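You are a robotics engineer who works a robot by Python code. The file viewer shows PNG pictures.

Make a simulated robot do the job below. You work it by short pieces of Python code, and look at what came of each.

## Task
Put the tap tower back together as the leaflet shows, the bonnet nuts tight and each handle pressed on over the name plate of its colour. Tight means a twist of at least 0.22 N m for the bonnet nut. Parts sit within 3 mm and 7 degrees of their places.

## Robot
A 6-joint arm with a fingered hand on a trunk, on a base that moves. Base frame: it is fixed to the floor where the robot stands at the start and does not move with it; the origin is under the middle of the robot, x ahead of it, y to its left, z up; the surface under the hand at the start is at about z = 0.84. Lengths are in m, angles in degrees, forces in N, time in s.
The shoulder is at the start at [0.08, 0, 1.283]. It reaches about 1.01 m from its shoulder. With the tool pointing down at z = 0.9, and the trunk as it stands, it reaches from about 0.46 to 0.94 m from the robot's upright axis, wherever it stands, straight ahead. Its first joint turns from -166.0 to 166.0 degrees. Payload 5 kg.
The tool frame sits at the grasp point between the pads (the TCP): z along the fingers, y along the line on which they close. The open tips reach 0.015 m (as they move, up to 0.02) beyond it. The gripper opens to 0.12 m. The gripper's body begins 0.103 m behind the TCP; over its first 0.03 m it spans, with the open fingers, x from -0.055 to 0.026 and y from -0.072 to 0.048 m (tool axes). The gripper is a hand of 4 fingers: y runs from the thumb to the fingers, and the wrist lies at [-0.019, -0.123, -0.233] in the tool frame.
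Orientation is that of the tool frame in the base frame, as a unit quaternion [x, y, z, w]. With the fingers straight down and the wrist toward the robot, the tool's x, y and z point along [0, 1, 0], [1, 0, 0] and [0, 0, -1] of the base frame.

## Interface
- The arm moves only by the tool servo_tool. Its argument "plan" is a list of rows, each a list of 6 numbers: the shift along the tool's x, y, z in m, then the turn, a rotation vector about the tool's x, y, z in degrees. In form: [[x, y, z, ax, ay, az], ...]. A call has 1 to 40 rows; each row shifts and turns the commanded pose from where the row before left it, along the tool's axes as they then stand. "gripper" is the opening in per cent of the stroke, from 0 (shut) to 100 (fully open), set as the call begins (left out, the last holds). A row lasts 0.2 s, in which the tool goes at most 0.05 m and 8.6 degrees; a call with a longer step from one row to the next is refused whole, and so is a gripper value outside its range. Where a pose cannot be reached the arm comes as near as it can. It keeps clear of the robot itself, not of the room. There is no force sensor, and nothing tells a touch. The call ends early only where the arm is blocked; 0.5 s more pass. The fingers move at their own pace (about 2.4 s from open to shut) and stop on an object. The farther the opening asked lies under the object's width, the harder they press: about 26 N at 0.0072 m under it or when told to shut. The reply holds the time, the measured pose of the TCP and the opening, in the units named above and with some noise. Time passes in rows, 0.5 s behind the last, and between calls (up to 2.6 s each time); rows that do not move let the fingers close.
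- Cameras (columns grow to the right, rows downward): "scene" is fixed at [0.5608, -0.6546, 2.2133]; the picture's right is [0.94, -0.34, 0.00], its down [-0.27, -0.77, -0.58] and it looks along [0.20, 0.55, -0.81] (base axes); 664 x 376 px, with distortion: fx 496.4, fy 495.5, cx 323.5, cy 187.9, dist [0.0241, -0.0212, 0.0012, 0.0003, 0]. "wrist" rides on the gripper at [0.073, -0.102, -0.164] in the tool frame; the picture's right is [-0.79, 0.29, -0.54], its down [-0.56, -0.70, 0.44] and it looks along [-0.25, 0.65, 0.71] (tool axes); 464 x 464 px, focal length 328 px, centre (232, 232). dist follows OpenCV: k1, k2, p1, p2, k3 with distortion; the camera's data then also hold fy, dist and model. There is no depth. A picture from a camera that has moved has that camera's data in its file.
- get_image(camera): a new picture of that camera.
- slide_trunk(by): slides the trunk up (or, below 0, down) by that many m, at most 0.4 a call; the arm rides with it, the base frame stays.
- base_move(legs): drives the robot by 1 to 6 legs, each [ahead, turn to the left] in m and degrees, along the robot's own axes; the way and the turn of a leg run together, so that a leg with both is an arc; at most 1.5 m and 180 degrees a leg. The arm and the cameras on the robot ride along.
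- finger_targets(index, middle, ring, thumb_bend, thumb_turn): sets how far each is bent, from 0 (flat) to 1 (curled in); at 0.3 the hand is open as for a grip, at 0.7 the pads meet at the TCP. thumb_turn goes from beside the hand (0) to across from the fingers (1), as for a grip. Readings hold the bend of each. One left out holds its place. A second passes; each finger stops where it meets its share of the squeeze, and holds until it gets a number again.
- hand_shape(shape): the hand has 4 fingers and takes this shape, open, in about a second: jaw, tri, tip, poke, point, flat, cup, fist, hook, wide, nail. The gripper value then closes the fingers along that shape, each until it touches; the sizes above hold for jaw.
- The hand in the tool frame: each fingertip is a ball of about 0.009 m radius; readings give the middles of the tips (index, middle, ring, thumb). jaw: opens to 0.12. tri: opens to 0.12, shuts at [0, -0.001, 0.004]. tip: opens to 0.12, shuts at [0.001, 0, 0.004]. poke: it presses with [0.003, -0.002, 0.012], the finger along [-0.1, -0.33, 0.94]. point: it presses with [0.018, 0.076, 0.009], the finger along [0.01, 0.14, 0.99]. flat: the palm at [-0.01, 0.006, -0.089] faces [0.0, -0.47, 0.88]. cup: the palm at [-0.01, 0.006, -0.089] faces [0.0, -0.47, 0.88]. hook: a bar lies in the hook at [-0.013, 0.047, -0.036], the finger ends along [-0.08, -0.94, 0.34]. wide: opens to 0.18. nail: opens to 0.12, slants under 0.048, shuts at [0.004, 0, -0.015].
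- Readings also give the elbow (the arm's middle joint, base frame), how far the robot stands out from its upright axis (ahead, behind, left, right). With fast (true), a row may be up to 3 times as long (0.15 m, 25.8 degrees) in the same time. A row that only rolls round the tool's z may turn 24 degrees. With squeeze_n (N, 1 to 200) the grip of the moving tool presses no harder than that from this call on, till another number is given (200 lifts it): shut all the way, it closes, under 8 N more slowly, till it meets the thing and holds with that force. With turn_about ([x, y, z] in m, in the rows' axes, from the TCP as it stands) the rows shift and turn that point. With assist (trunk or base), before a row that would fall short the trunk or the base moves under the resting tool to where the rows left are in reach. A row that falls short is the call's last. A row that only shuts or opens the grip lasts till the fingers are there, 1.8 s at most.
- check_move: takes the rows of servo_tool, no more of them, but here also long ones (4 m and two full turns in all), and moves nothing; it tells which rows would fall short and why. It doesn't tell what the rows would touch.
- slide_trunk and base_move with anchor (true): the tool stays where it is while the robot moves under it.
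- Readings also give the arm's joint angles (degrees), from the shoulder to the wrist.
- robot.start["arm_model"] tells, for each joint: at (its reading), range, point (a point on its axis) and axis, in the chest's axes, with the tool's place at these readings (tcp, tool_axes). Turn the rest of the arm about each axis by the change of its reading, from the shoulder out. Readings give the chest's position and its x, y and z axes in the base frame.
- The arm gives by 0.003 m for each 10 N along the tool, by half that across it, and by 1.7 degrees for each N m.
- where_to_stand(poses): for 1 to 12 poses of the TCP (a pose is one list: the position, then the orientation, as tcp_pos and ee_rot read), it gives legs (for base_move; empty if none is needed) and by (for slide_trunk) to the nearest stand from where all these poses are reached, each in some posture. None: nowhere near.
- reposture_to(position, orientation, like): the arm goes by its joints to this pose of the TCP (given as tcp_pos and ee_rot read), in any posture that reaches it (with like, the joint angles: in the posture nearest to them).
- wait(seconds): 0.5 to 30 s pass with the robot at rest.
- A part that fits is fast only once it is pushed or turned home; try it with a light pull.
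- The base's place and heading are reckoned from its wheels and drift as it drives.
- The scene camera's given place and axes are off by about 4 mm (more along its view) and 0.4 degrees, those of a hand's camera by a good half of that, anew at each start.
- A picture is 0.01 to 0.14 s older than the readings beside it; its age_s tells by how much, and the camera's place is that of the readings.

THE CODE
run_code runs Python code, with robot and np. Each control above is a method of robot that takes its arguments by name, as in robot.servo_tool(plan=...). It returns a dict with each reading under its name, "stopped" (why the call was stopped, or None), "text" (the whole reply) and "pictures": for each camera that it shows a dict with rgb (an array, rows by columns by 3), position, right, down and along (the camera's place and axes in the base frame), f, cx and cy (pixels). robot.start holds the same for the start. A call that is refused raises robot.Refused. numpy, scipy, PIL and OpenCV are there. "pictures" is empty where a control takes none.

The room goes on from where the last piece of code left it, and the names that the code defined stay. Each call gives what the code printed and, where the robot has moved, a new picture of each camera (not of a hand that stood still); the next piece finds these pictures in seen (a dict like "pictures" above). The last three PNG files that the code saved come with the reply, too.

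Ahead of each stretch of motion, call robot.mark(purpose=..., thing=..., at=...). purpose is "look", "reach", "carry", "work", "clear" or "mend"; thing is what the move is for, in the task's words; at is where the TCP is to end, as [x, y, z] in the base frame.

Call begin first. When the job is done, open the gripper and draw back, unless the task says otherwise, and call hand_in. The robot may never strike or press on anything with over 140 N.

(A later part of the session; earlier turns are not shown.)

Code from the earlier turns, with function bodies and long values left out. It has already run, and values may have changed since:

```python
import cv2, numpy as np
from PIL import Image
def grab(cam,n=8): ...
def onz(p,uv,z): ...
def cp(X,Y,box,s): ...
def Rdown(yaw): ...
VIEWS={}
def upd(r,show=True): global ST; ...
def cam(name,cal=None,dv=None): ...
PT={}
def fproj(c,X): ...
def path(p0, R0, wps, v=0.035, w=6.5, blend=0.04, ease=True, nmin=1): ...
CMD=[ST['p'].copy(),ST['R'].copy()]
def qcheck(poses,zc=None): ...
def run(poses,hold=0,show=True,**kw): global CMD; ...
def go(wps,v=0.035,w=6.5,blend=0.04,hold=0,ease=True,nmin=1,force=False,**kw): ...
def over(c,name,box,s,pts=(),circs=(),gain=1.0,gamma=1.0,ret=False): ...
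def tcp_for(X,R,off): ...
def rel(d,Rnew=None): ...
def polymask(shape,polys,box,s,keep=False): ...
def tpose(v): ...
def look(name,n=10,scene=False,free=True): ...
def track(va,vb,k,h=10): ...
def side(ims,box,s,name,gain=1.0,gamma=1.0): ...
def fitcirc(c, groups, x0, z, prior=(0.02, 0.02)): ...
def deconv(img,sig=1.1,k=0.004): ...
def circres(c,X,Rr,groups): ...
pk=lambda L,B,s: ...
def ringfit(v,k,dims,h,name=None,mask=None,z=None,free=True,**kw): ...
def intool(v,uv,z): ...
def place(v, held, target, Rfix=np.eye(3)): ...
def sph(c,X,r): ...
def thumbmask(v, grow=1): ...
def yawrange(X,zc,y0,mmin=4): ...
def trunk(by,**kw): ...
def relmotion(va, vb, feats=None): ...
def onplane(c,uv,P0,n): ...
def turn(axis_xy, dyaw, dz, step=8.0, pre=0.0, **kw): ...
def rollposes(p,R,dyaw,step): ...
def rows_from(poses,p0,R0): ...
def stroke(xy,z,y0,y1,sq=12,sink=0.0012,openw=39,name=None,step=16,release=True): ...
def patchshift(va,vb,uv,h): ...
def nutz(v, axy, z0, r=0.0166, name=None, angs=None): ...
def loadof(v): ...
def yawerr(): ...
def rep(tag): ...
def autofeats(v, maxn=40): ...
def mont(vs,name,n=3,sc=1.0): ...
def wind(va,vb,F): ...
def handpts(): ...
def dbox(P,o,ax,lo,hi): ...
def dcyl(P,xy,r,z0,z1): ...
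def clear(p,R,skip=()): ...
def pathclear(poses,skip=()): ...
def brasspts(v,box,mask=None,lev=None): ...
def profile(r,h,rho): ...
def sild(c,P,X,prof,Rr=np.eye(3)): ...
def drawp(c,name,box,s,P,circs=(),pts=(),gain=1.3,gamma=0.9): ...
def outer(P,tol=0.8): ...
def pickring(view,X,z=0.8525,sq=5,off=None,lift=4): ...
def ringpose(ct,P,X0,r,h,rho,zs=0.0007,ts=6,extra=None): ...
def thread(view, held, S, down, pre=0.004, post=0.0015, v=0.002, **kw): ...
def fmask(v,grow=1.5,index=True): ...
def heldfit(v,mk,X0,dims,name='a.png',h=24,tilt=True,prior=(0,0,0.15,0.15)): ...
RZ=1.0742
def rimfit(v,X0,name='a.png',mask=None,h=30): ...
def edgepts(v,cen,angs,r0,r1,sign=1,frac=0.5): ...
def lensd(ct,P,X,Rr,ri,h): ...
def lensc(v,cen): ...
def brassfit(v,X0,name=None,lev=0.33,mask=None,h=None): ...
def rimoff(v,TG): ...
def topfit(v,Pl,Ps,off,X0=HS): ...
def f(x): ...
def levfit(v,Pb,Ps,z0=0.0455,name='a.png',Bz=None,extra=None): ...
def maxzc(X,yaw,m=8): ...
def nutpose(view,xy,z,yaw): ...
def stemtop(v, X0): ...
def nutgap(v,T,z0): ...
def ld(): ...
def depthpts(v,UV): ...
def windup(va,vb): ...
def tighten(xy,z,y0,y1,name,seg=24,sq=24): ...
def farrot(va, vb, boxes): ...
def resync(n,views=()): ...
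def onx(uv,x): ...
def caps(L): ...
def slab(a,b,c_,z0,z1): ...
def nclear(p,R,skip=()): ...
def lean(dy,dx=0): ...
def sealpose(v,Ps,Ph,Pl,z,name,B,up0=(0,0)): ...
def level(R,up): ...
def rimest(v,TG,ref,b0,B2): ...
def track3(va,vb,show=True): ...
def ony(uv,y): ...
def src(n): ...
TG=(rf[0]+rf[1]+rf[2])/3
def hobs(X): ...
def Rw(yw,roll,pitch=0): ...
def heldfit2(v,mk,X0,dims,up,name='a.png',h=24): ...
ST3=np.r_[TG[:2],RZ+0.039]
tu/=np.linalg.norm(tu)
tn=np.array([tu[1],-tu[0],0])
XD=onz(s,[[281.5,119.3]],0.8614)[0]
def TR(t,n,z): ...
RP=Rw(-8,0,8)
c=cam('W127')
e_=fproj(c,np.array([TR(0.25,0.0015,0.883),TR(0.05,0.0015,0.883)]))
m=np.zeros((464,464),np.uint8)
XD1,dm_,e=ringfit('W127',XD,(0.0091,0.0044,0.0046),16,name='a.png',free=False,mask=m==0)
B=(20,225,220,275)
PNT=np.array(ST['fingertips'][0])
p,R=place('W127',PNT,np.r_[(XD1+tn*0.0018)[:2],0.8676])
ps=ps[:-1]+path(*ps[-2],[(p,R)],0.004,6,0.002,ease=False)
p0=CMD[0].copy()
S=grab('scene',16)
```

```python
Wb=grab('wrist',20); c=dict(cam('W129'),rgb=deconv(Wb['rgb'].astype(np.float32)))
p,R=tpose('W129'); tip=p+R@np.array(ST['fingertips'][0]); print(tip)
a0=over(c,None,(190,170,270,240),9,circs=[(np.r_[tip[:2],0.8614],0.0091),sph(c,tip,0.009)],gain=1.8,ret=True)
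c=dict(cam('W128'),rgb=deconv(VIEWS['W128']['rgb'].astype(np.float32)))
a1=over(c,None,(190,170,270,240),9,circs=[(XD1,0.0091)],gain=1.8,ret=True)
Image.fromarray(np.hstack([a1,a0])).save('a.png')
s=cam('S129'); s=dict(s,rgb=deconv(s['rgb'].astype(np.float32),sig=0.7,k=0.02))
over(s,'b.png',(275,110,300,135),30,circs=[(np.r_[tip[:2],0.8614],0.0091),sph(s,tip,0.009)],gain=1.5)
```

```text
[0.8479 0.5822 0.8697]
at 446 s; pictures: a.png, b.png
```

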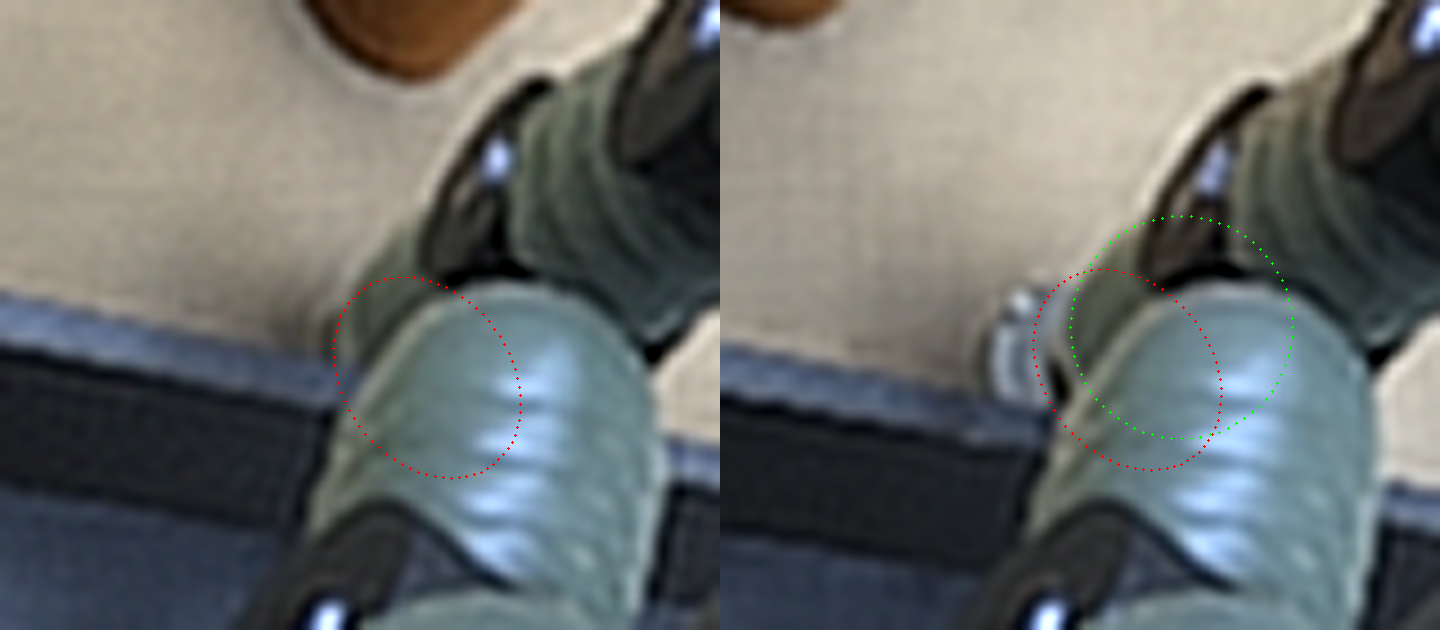

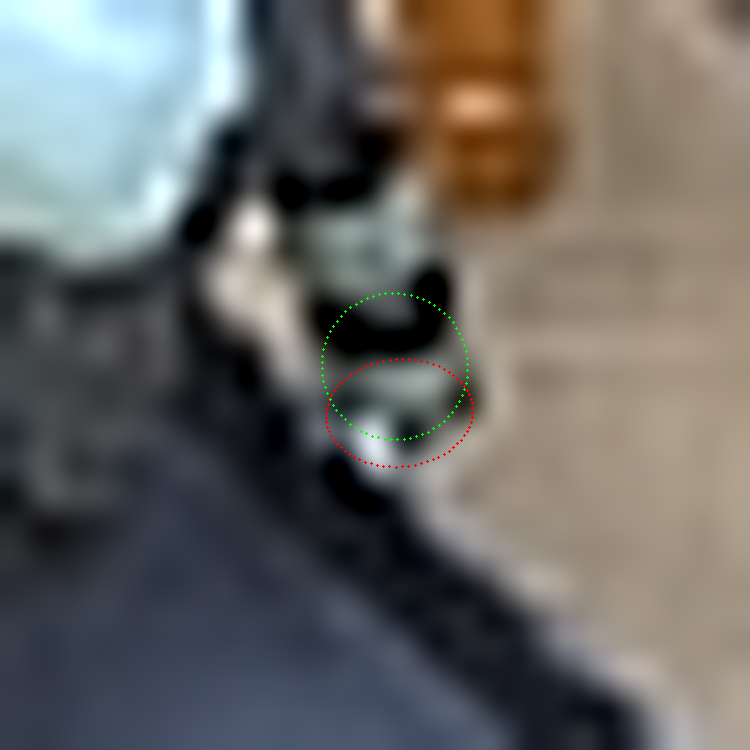

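```python
p0=CMD[0].copy()
go([(p0-tu*0.152+[0,0,-0.0004],RP)],v=0.011)
look('130',n=14,scene=True,free=False)
p,R=tpose('W130'); tip=p+R@np.array(ST['fingertips'][0]); print(tip,((tip-PT['trBR'])@tu).round(4),((tip-PT['trBR'])@tn).round(4))
c=dict(cam('W130'),rgb=deconv(VIEWS['W130']['rgb'].astype(np.float32)))
over(c,'a.png',(190,170,270,240),9,circs=[(np.r_[tip[:2],0.8614],0.0091),sph(c,tip,0.009)],gain=1.5)
side([VIEWS['S127']['rgb'],VIEWS['S130']['rgb']],(225,70,345,190),6,'b.png',gain=1.3,gamma=0.9)
```

```text
t 449.4 stop None tcp [0.8236 0.4312 0.8788] yaw -7.8 z [-0.1289  0.0173 -0.9915] w 0.0 q [11.2, 28.7, 0.0, 64.8, -17.8, -69.7, 38.3] zc 1.4824
  rows 16 meas-cmd mm [1.7 0.1 2.7] deg [-0.09 -0.52  0.2 ] tips [0.0172, 0.0749, -0.0008] [0.022, 0.0368, -0.0308]
  look 130 fused-cmd [0.5 0.1 2.2] cam-tcp [-2.5  0.1 -1.1]
[0.8984 0.4382 0.8693] -0.0395 0.0169
at 449 s; pictures: scene, wrist, a.png, b.png
```

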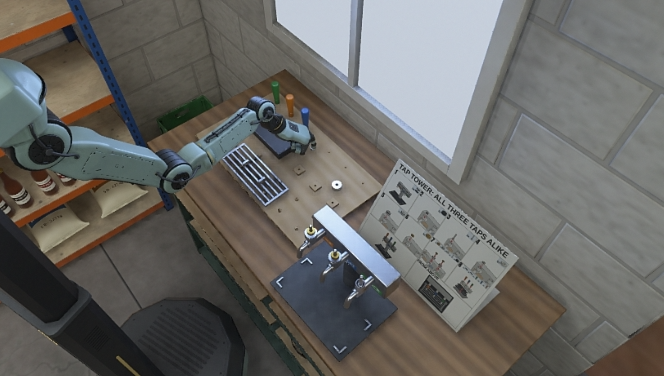

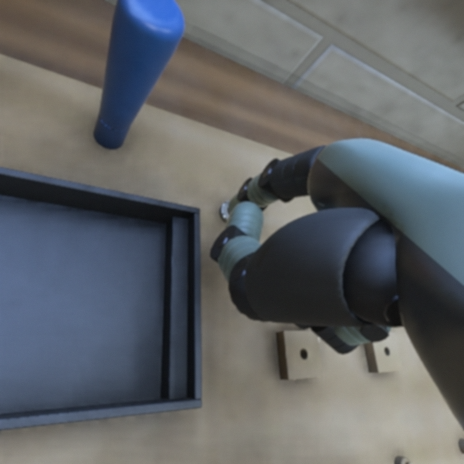

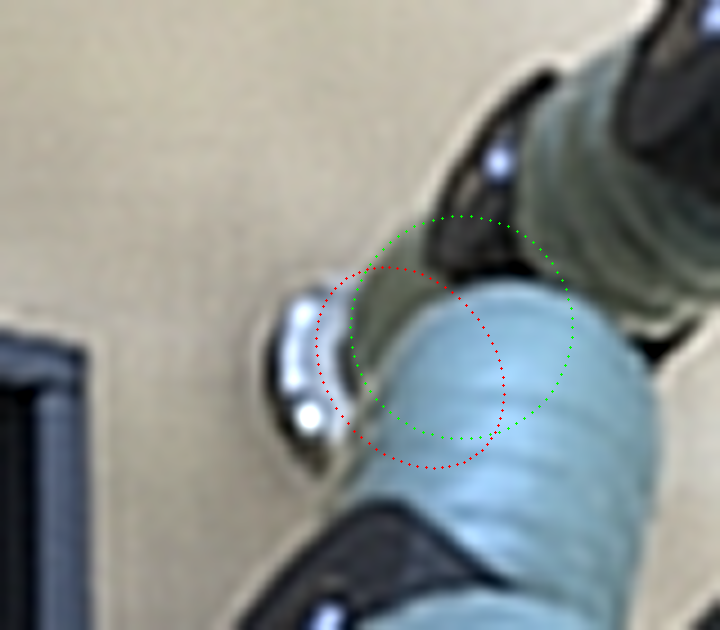

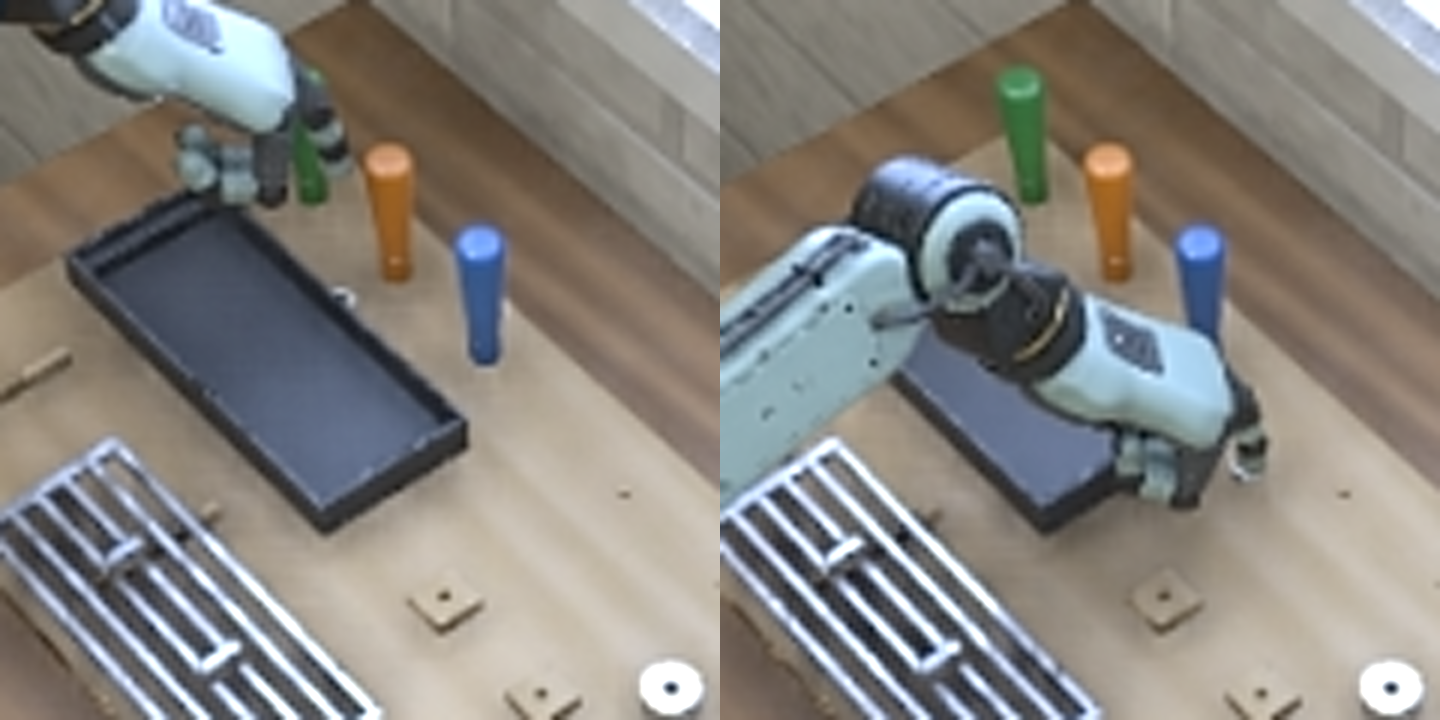

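```python
XE=np.r_[(tip+tu*0.004)[:2],0.8614]; R=Rdown(25); ph=tcp_for(np.r_[XE[:2],0.925],R,[0.0035,-0.003,0])
print(nclear(ph-[0,0,0.073],R))
go([rel([0,0,0.022]),(ph,R)],v=0.022,blend=0.012)
upd(robot.hand_shape(shape='nail'))
go([(ph-[0,0,0.045],R)],v=0.007,gripper=24,squeeze_n=200)
look('131',n=16)
XE1,dm_,e=ringfit('W131',XE,(0.0091,0.0044,0.0046),24,name='a.png',free=True,mask=fmask('W131')); print(XE1,XE,dm_,e)
```

```text
('tray', np.float64(27.3))
t 451.7 stop None tcp [0.9019 0.4402 0.9262] yaw 25.1 z [-0.0032 -0.0051 -1.    ] w 0.0 q [18.6, 36.2, 0.0, 57.5, 3.2, -57.0, -5.7] zc 1.4824
  rows 9 meas-cmd mm [0.7 0.1 1.2] deg [-0.29  0.18  0.07] tips [0.018, 0.0751, 0.0005] [0.022, 0.0368, -0.0308]
t 452.6 stop None tcp [0.9017 0.4402 0.9262] yaw 25.0 z [-0.0022 -0.0034 -1.    ] w 0.1078 q [18.6, 36.1, 0.0, 57.6, 3.2, -57.0, -5.6] zc 1.4824
t 454.9 stop None tcp [0.9012 0.4404 0.8794] yaw 25.0 z [-0.0022 -0.0034 -1.    ] w 0.0288 q [18.6, 37.3, 0.0, 47.8, 3.6, -48.4, -6.2] zc 1.4824
  rows 9 meas-cmd mm [-0.   0.3 -0.6] deg [-0.19  0.12  0.  ] tips [0.0042, 0.0208, -0.0161] [0.0033, -0.0235, -0.017]
  look 131 fused-cmd [-0.   0.2 -0.1] cam-tcp [-0.2  0.   0.6]
[0.8947 0.4385 0.8614] [0.897  0.442  0.8614] [0.0087 0.0045 0.0023] 4.853578653652009
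at 455 s; pictures: scene, wrist, a.png
```

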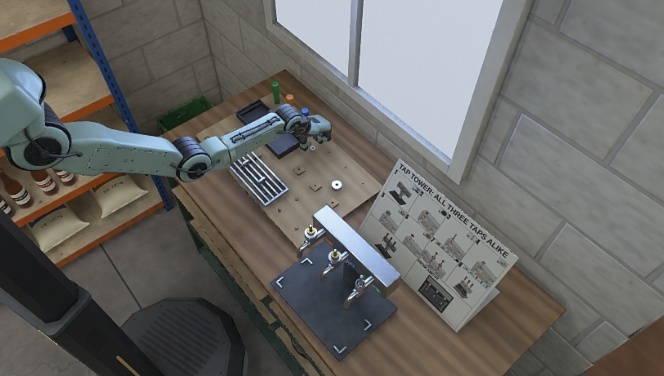

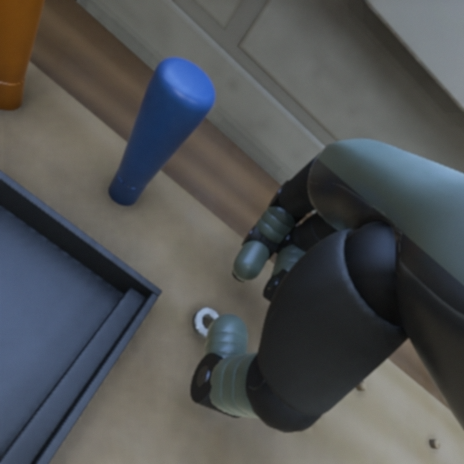

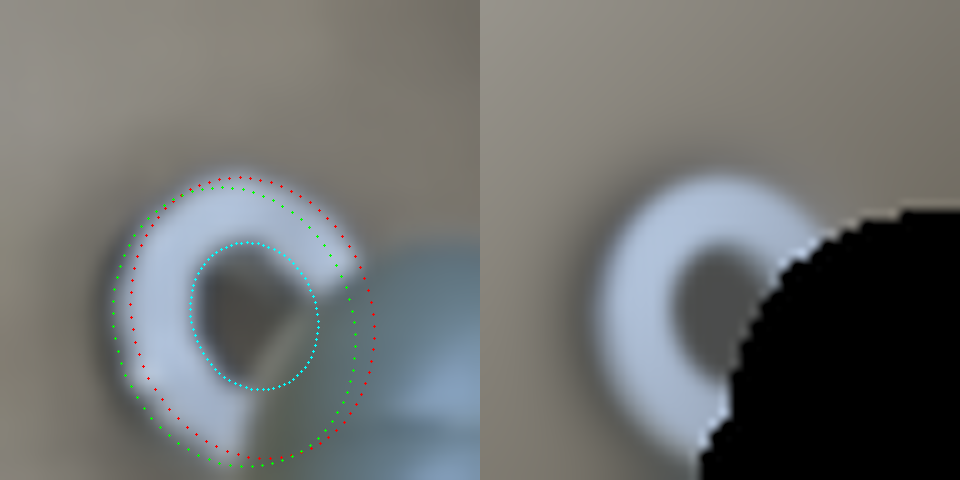

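```python
XE1,dm_,e=ringfit('W131',XE1,(0.0091,0.0044,0.0046),24,free=False,mask=fmask('W131')); print(XE1,e)
p,R=place('W131',np.array([0.0032,-0.002,0]),np.r_[XE1[:2],0.8508])
go([(p+[0,0,0.010],R),(p,R)],v=0.008,blend=0.004)
look('132',n=16,free=False)
X2,dm_,e=ringfit('W132',XE1,(0.0091,0.0044,0.0046),24,name='a.png',free=False,mask=fmask('W132')); p_,R_=tpose('W132'); print(X2,e,'in tool',(R_.T@(X2-p_)).round(4))
print(heldfit2('W132',fmask('W132'),(0.0035,-0.002,-0.0085),(0.0091,0.0044,0.0046),np.array([0,0,-1.]),name='b.png'))
print(heldfit2('W37',fmask('W37'),(0.0035,-0.002,-0.0085),(0.0091,0.0044,0.0046),np.array([0,0,-1.]),name='c.png'))
```

```text
[0.8945 0.4383 0.8614] 5.317493498360838
t 456.4 stop None tcp [0.8983 0.4362 0.8516] yaw 25.0 z [-0.0022 -0.0034 -1.    ] w 0.0284 q [18.9, 38.0, 0.0, 41.5, 4.2, -42.9, -7.1] zc 1.4824
  rows 6 meas-cmd mm [0.6 0.1 0.7] deg [-0.19  0.12  0.  ] tips [0.0034, 0.0244, -0.0143] [0.0033, -0.0235, -0.017]
  look 132 fused-cmd [ 0.2 -0.1  0.5] cam-tcp [-0.8 -0.5 -0.3]
[0.8941 0.4385 0.8614] 11.748313561623824 in tool [ 0.0039 -0.0024 -0.0099]
(array([ 0.0033, -0.0014, -0.0085]), 12.140429917485848)
(array([ 0.0034, -0.0039, -0.0085]), 10.298212562833779)
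at 456 s; pictures: scene, wrist, a.png, b.png, c.png
```

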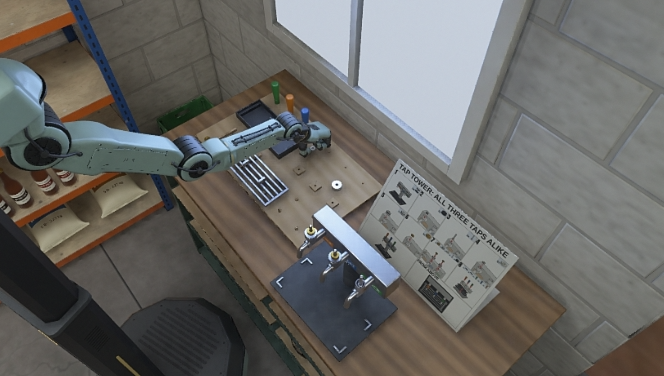

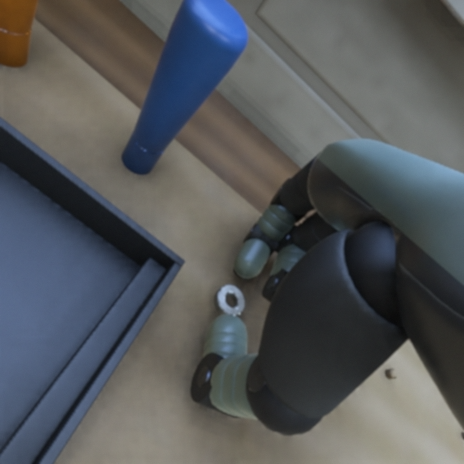

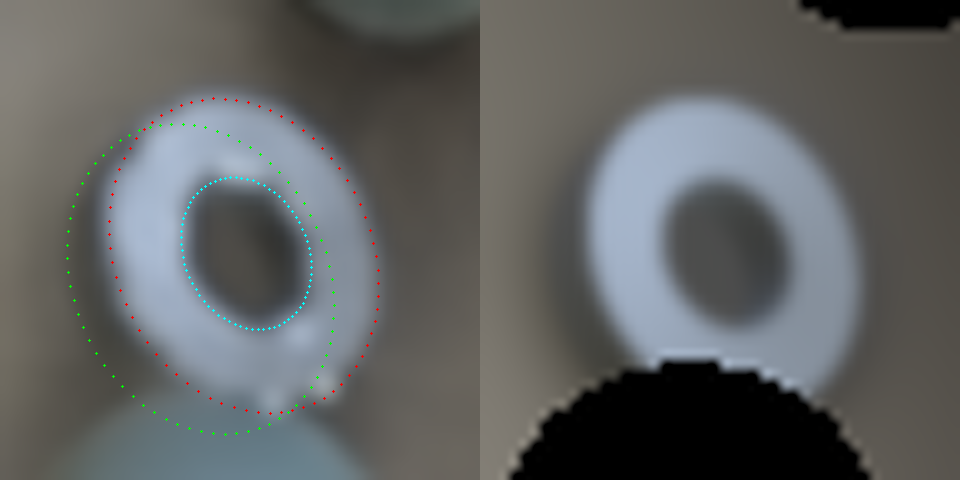

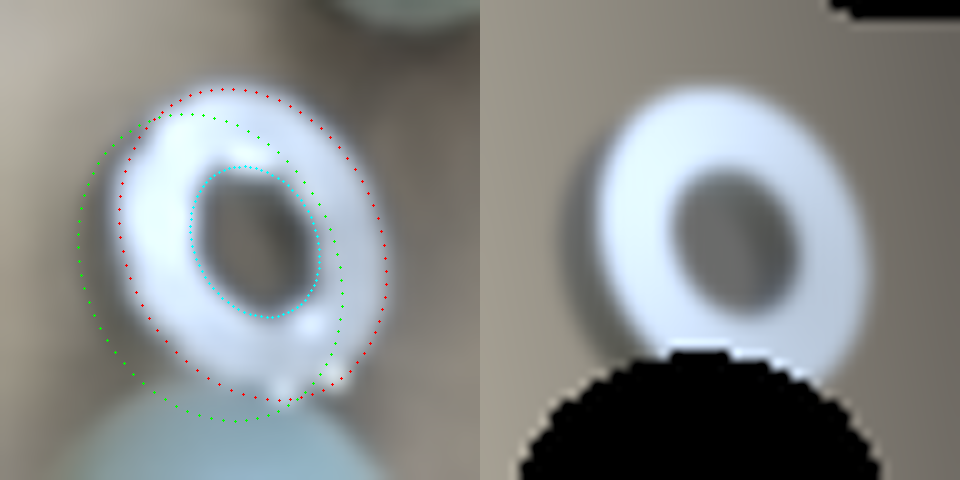

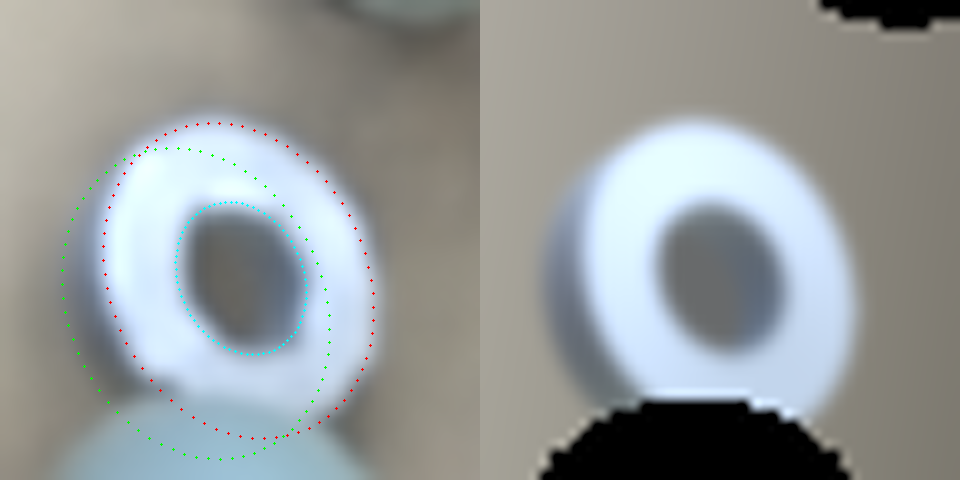

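```python
run([],hold=1,gripper=0,squeeze_n=5)
RPICK=ST['R'].copy()
go([rel([0,0,0.032])],v=0.008,ease=False)
t=np.array(ST['fingertips']); print('tips apart %.1f'%(1000*np.linalg.norm(t[0]-t[3])))
look('133',n=16)
print(heldfit2('W133',fmask('W133'),(0.0035,-0.004,-0.0085),(0.0091,0.0044,0.0046),np.array([0,0,-1.]),name='b.png'))
side([deconv(VIEWS[k]['rgb'].astype(np.float32)) for k in ['W39','W87','W133']],(200,275,255,325),10,'c.png',gain=1.2,gamma=0.9)
```

```text
t 458.1 stop None tcp [0.8978 0.4355 0.8526] yaw 25.0 z [-0.0022 -0.0034 -1.    ] w 0.0105 q [18.9, 37.9, 0.0, 41.7, 4.2, -43.0, -7.1] zc 1.4824
  rows 1 meas-cmd mm [ 0.1 -0.6  1.7] deg [-0.19  0.12  0.  ] tips [0.0059, 0.0126, -0.0149] [0.0036, -0.0177, -0.0167]
t 459.5 stop None tcp [0.8975 0.4367 0.8832] yaw 25.0 z [-0.0015 -0.0061 -1.    ] w 0.0099 q [18.8, 36.0, 0.0, 50.6, 3.6, -49.9, -6.3] zc 1.4824
  rows 5 meas-cmd mm [-0.2  0.6  0.3] deg [-0.35  0.08  0.  ] tips [0.0044, 0.0123, -0.0149] [0.0036, -0.0177, -0.0167]
tips apart 30.1
  look 133 fused-cmd [0.1 0.2 0.1] cam-tcp [ 0.7 -0.4  0.1]
(array([ 0.0043, -0.0041, -0.0085]), 8.113560554511322)
at 460 s; pictures: scene, wrist, b.png, c.png
```

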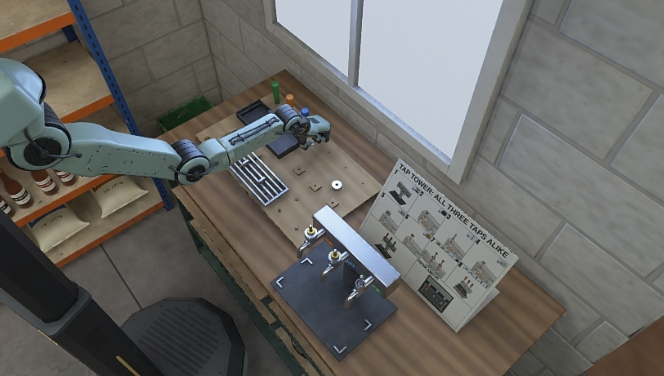

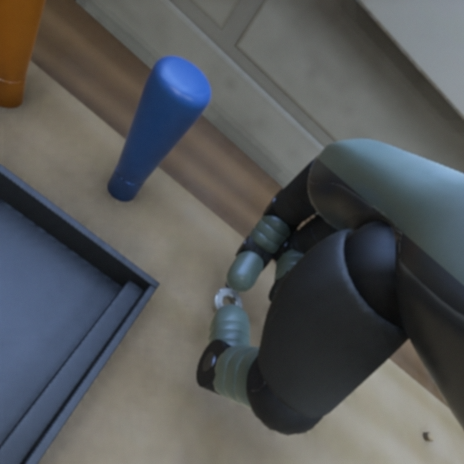

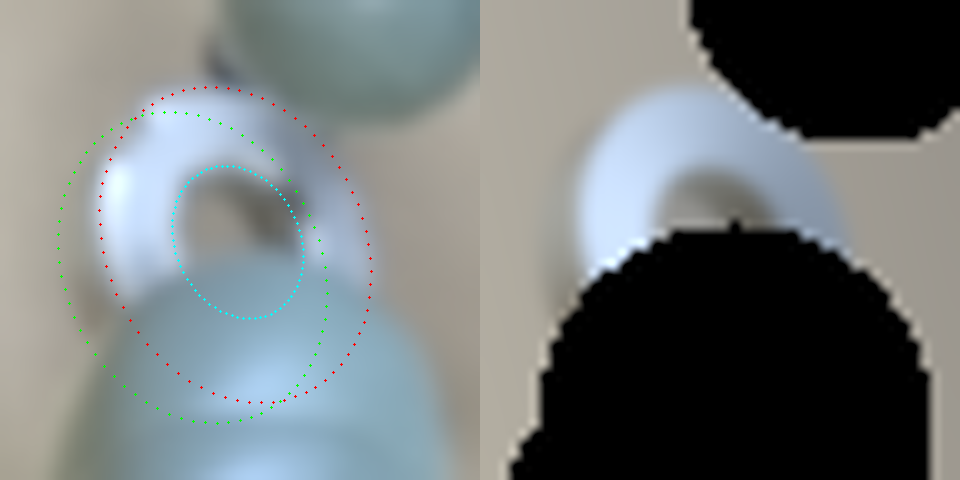

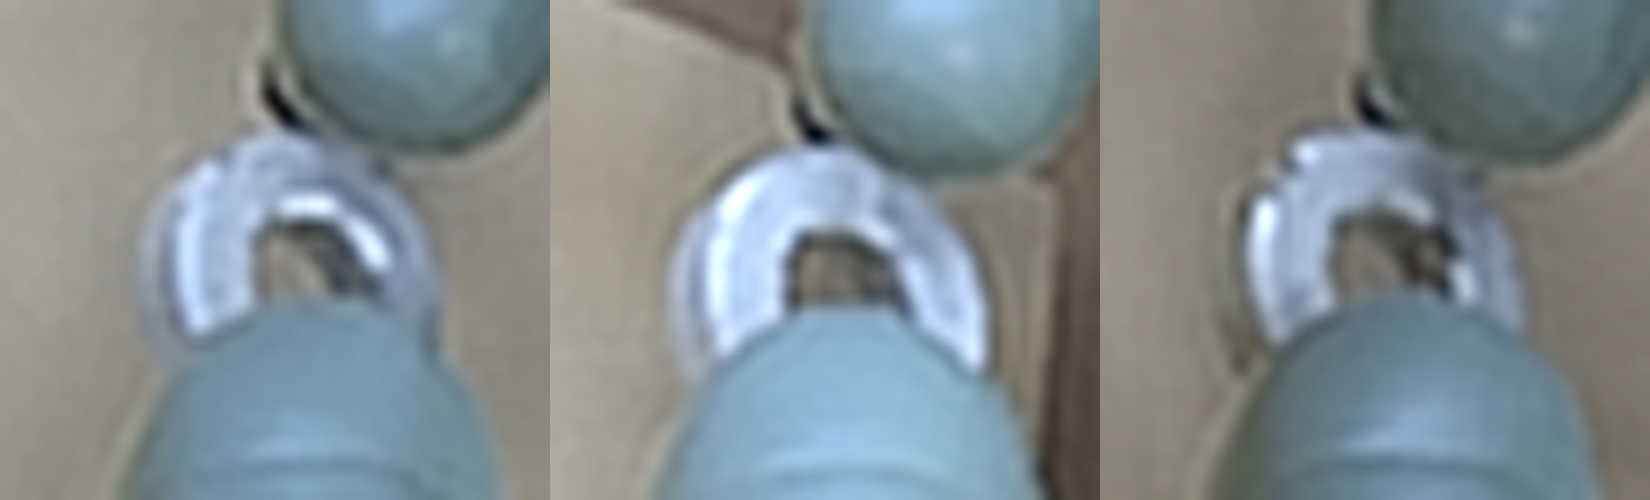

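```python
HW3=np.array([0.0041,-0.0035,-0.008]); HW3b=HW3+[0,0,0.0046]
R=Rdown(-25); tgt=tcp_for(ST3+[0,0,0.018],R,HW3b)
wps=[(np.array([0.892,0.40,1.02]),Rdown(22)),(np.array([0.86,0.15,1.15]),Rdown(4)),(np.array([tgt[0]+0.004,tgt[1]+0.04,1.15]),Rdown(-22)),(tgt,R)]
ps=path(*CMD,wps,0.033,6.5,0.06)
print(len(ps),qcheck(ps)[0].min(),min([nclear(p,R_,skip=('stem3',)) for p,R_ in ps],key=lambda a:a[1]))
assert qcheck(ps)[0].min()>5
robot.mark(purpose='carry',thing='white washer',at=[float(tgt[0]),float(tgt[1]),1.073])
run(ps)
look('134',n=16)
c=cam('W134'); p,R=tpose('W134')
over(dict(c,rgb=deconv(c['rgb'].astype(np.float32))),'a.png',(150,270,255,365),10,gain=1.1,gamma=0.9,circs=[(TG,0.0129),(ST3,0.004),(p+R@HW3,0.0091),(p+R@HW3,0.0044)])
```

```text
26 14 ('tray', np.float64(39.7))
t 465.2 stop None tcp [ 0.8098 -0.2002  1.1301] yaw -25.1 z [-0.0044 -0.0005 -1.    ] w 0.0077 q [73.7, 37.3, 0.0, 91.4, 5.6, -92.2, -7.6] zc 1.4824
  rows 26 meas-cmd mm [ 0.3 -0.1  2.3] deg [-0.03  0.25 -0.07] tips [0.0053, 0.0114, -0.0141] [0.0027, -0.017, -0.016]
  look 134 fused-cmd [-0.   0.2  0.9] cam-tcp [-0.7  1.2 -0.7]
at 465 s; pictures: scene, wrist, a.png
```

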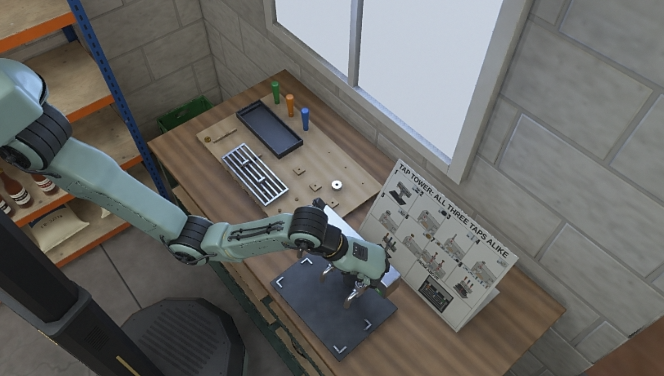

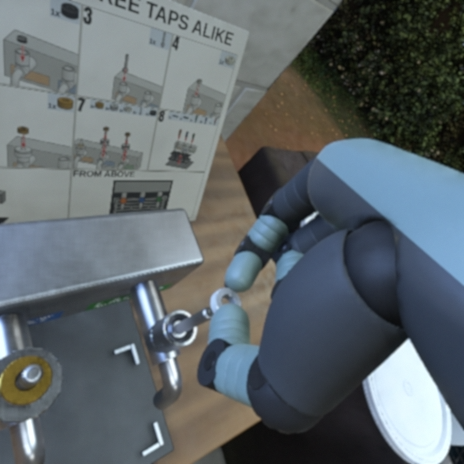

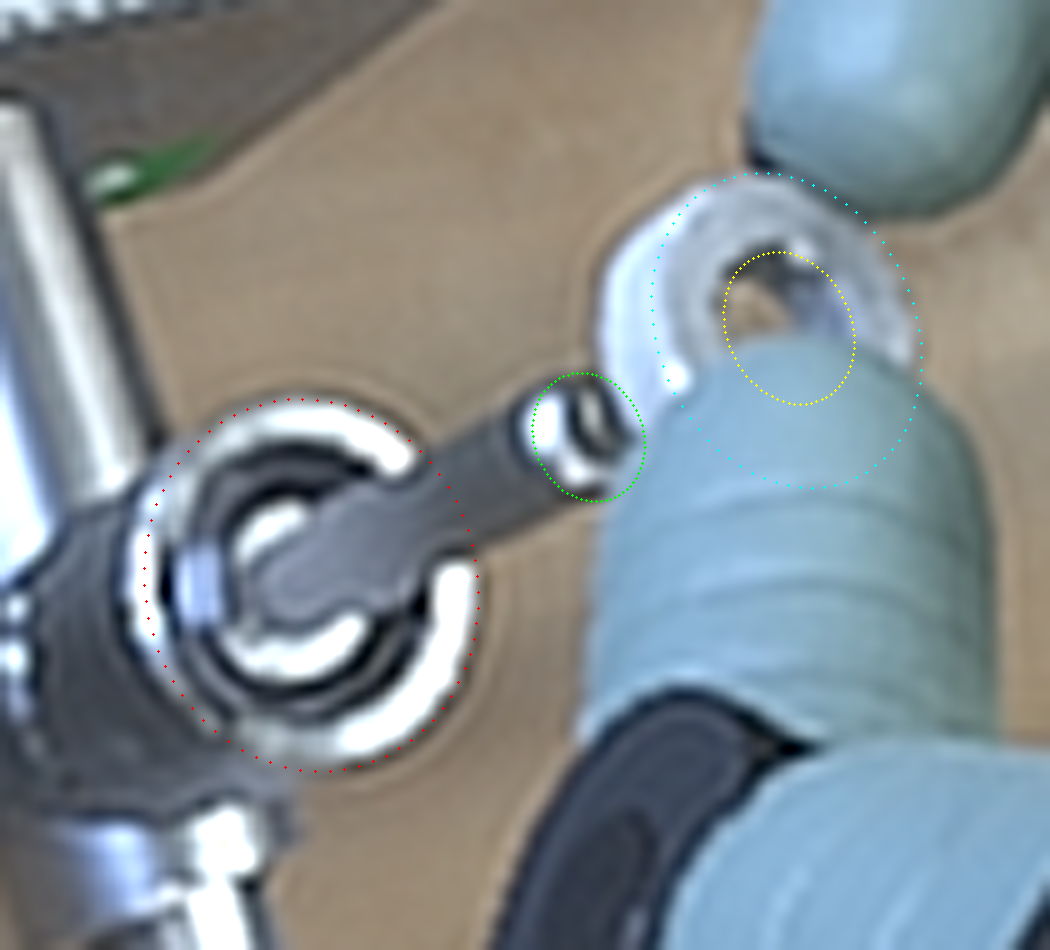

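```python
Bq=(150,270,255,365)
S=onz(c,[cp(579,432,Bq,10)],RZ+0.039)[0]; HW3=intool('W134',[cp(783,322,Bq,10)],-0.008); HW3b=HW3+[0,0,0.0046]
print(S-ST3,HW3)
thread('W134',HW3b,S,0.008)
look('135',n=14,free=False)
c=cam('W135'); p,R=tpose('W135')
over(dict(c,rgb=deconv(c['rgb'].astype(np.float32))),'a.png',(170,265,265,350),11,gain=1.1,gamma=0.9,circs=[(TG,0.0129),(S,0.004),(p+R@HW3,0.0091)])
```

```text
[0.0002 0.0007 0.    ] [ 0.0046 -0.0034 -0.008 ]
t 467.7 stop None tcp [ 0.8097 -0.2006  1.103 ] yaw -25.2 z [ 0.0011 -0.0017 -1.    ] w 0.0089 q [73.7, 35.3, 0.0, 89.7, 5.7, -88.3, -8.0] zc 1.4824
  rows 11 meas-cmd mm [ 0.3 -0.5  2.1] deg [-0.09 -0.07 -0.16] tips [0.0046, 0.0125, -0.0148] [0.0027, -0.017, -0.016]
  look 135 fused-cmd [ 0.8 -0.2  1.2] cam-tcp [ 1.   0.5 -1.9]
at 468 s; pictures: scene, wrist, a.png
```

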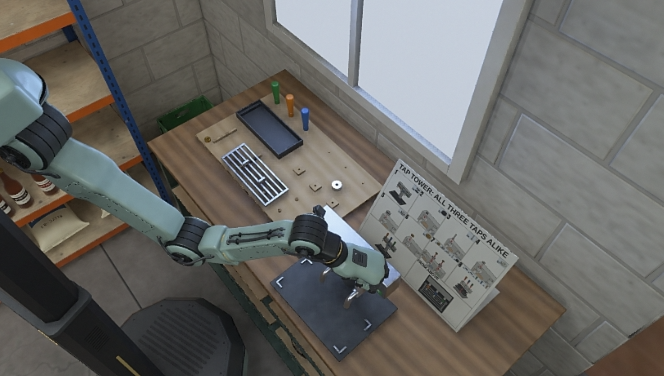

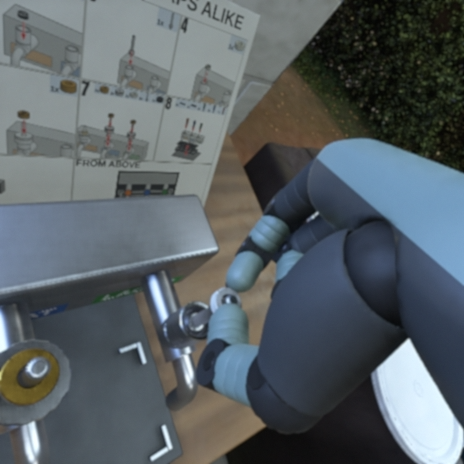

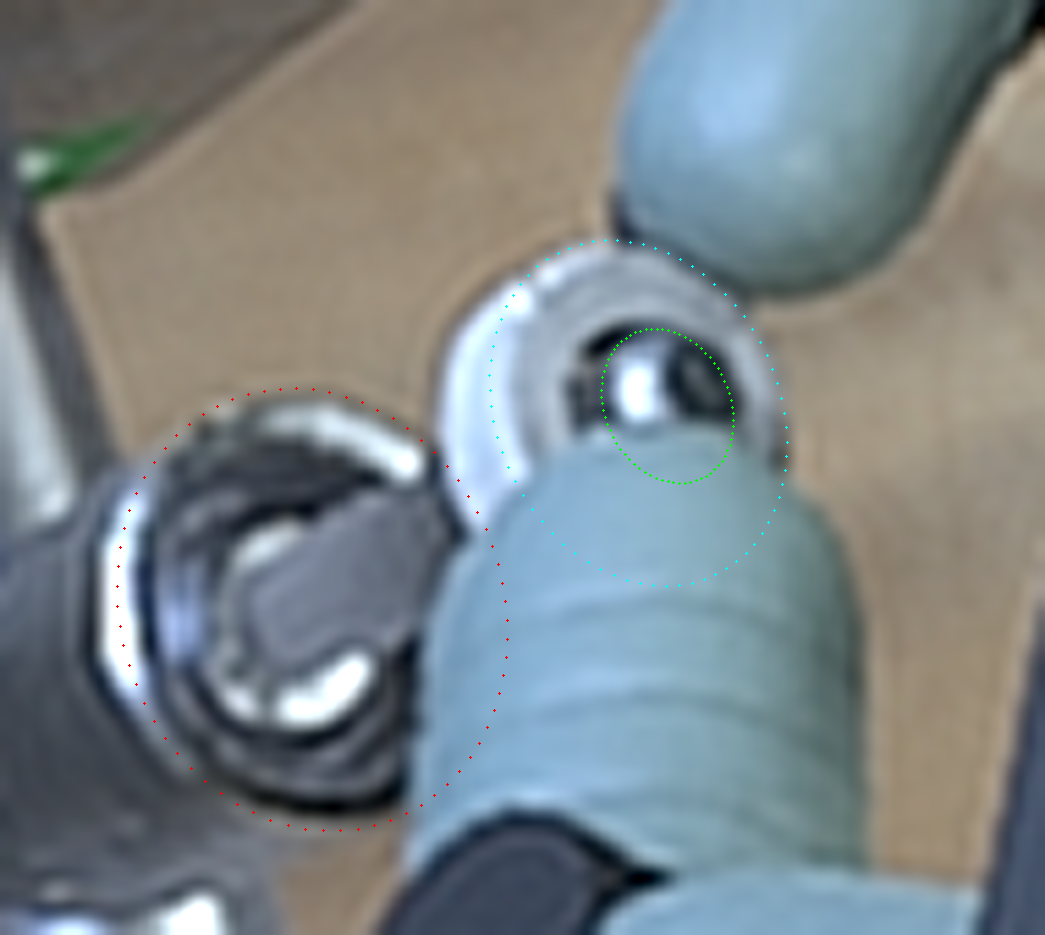

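```python
go([rel([0,0,1.0714-CMD[0][2]])],v=0.006)
look('136',n=8,free=False)
robot.mark(purpose='clear',thing='white washer',at=[0.809,-0.2,1.15])
run([],hold=1,gripper=22,squeeze_n=200)
go([rel([0,0,1.15-CMD[0][2]])],v=0.018)
look('137',n=14)
side([deconv(VIEWS[k]['rgb'].astype(np.float32)) for k in ['W91','W137']],(130,295,215,375),9,'a.png',gain=1.1,gamma=0.9)
side([deconv(VIEWS[k]['rgb'].astype(np.float32)) for k in ['W42','W136']],(185,255,270,345),8,'b.png',gain=1.1,gamma=0.9)
```

```text
t 469.4 stop None tcp [ 0.8095 -0.2003  1.0722] yaw -25.2 z [ 0.0011 -0.0017 -1.    ] w 0.0089 q [73.8, 33.1, 0.0, 88.1, 5.8, -84.6, -8.4] zc 1.4824
  rows 7 meas-cmd mm [ 0.1 -0.2  0.8] deg [-0.09 -0.07 -0.16] tips [0.0046, 0.0125, -0.0148] [0.0027, -0.017, -0.016]
  look 136 fused-cmd [0.3 0.2 1. ] cam-tcp [0.5 0.7 0.3]
t 470.8 stop None tcp [ 0.8096 -0.2003  1.0723] yaw -25.2 z [ 0.0011 -0.0017 -1.    ] w 0.026 q [73.8, 33.1, 0.0, 88.1, 5.8, -84.6, -8.4] zc 1.4824
  rows 1 meas-cmd mm [ 0.2 -0.2  0.9] deg [-0.09 -0.07 -0.16] tips [0.0044, 0.0219, -0.0143] [0.0032, -0.0242, -0.0163]
t 472.5 stop None tcp [ 0.8081 -0.1992  1.1506] yaw -25.2 z [ 0.0038 -0.0023 -1.    ] w 0.0262 q [73.7, 38.6, 0.0, 92.9, 5.7, -94.7, -7.4] zc 1.4824
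  rows 7 meas-cmd mm [-1.3  0.9  0.6] deg [-0.12 -0.23 -0.16] tips [0.004, 0.0231, -0.0139] [0.0032, -0.0242, -0.0163]
  look 137 fused-cmd [-0.4  0.5  0.3] cam-tcp [0.8 0.4 0.2]
at 473 s; pictures: scene, wrist, a.png, b.png
```

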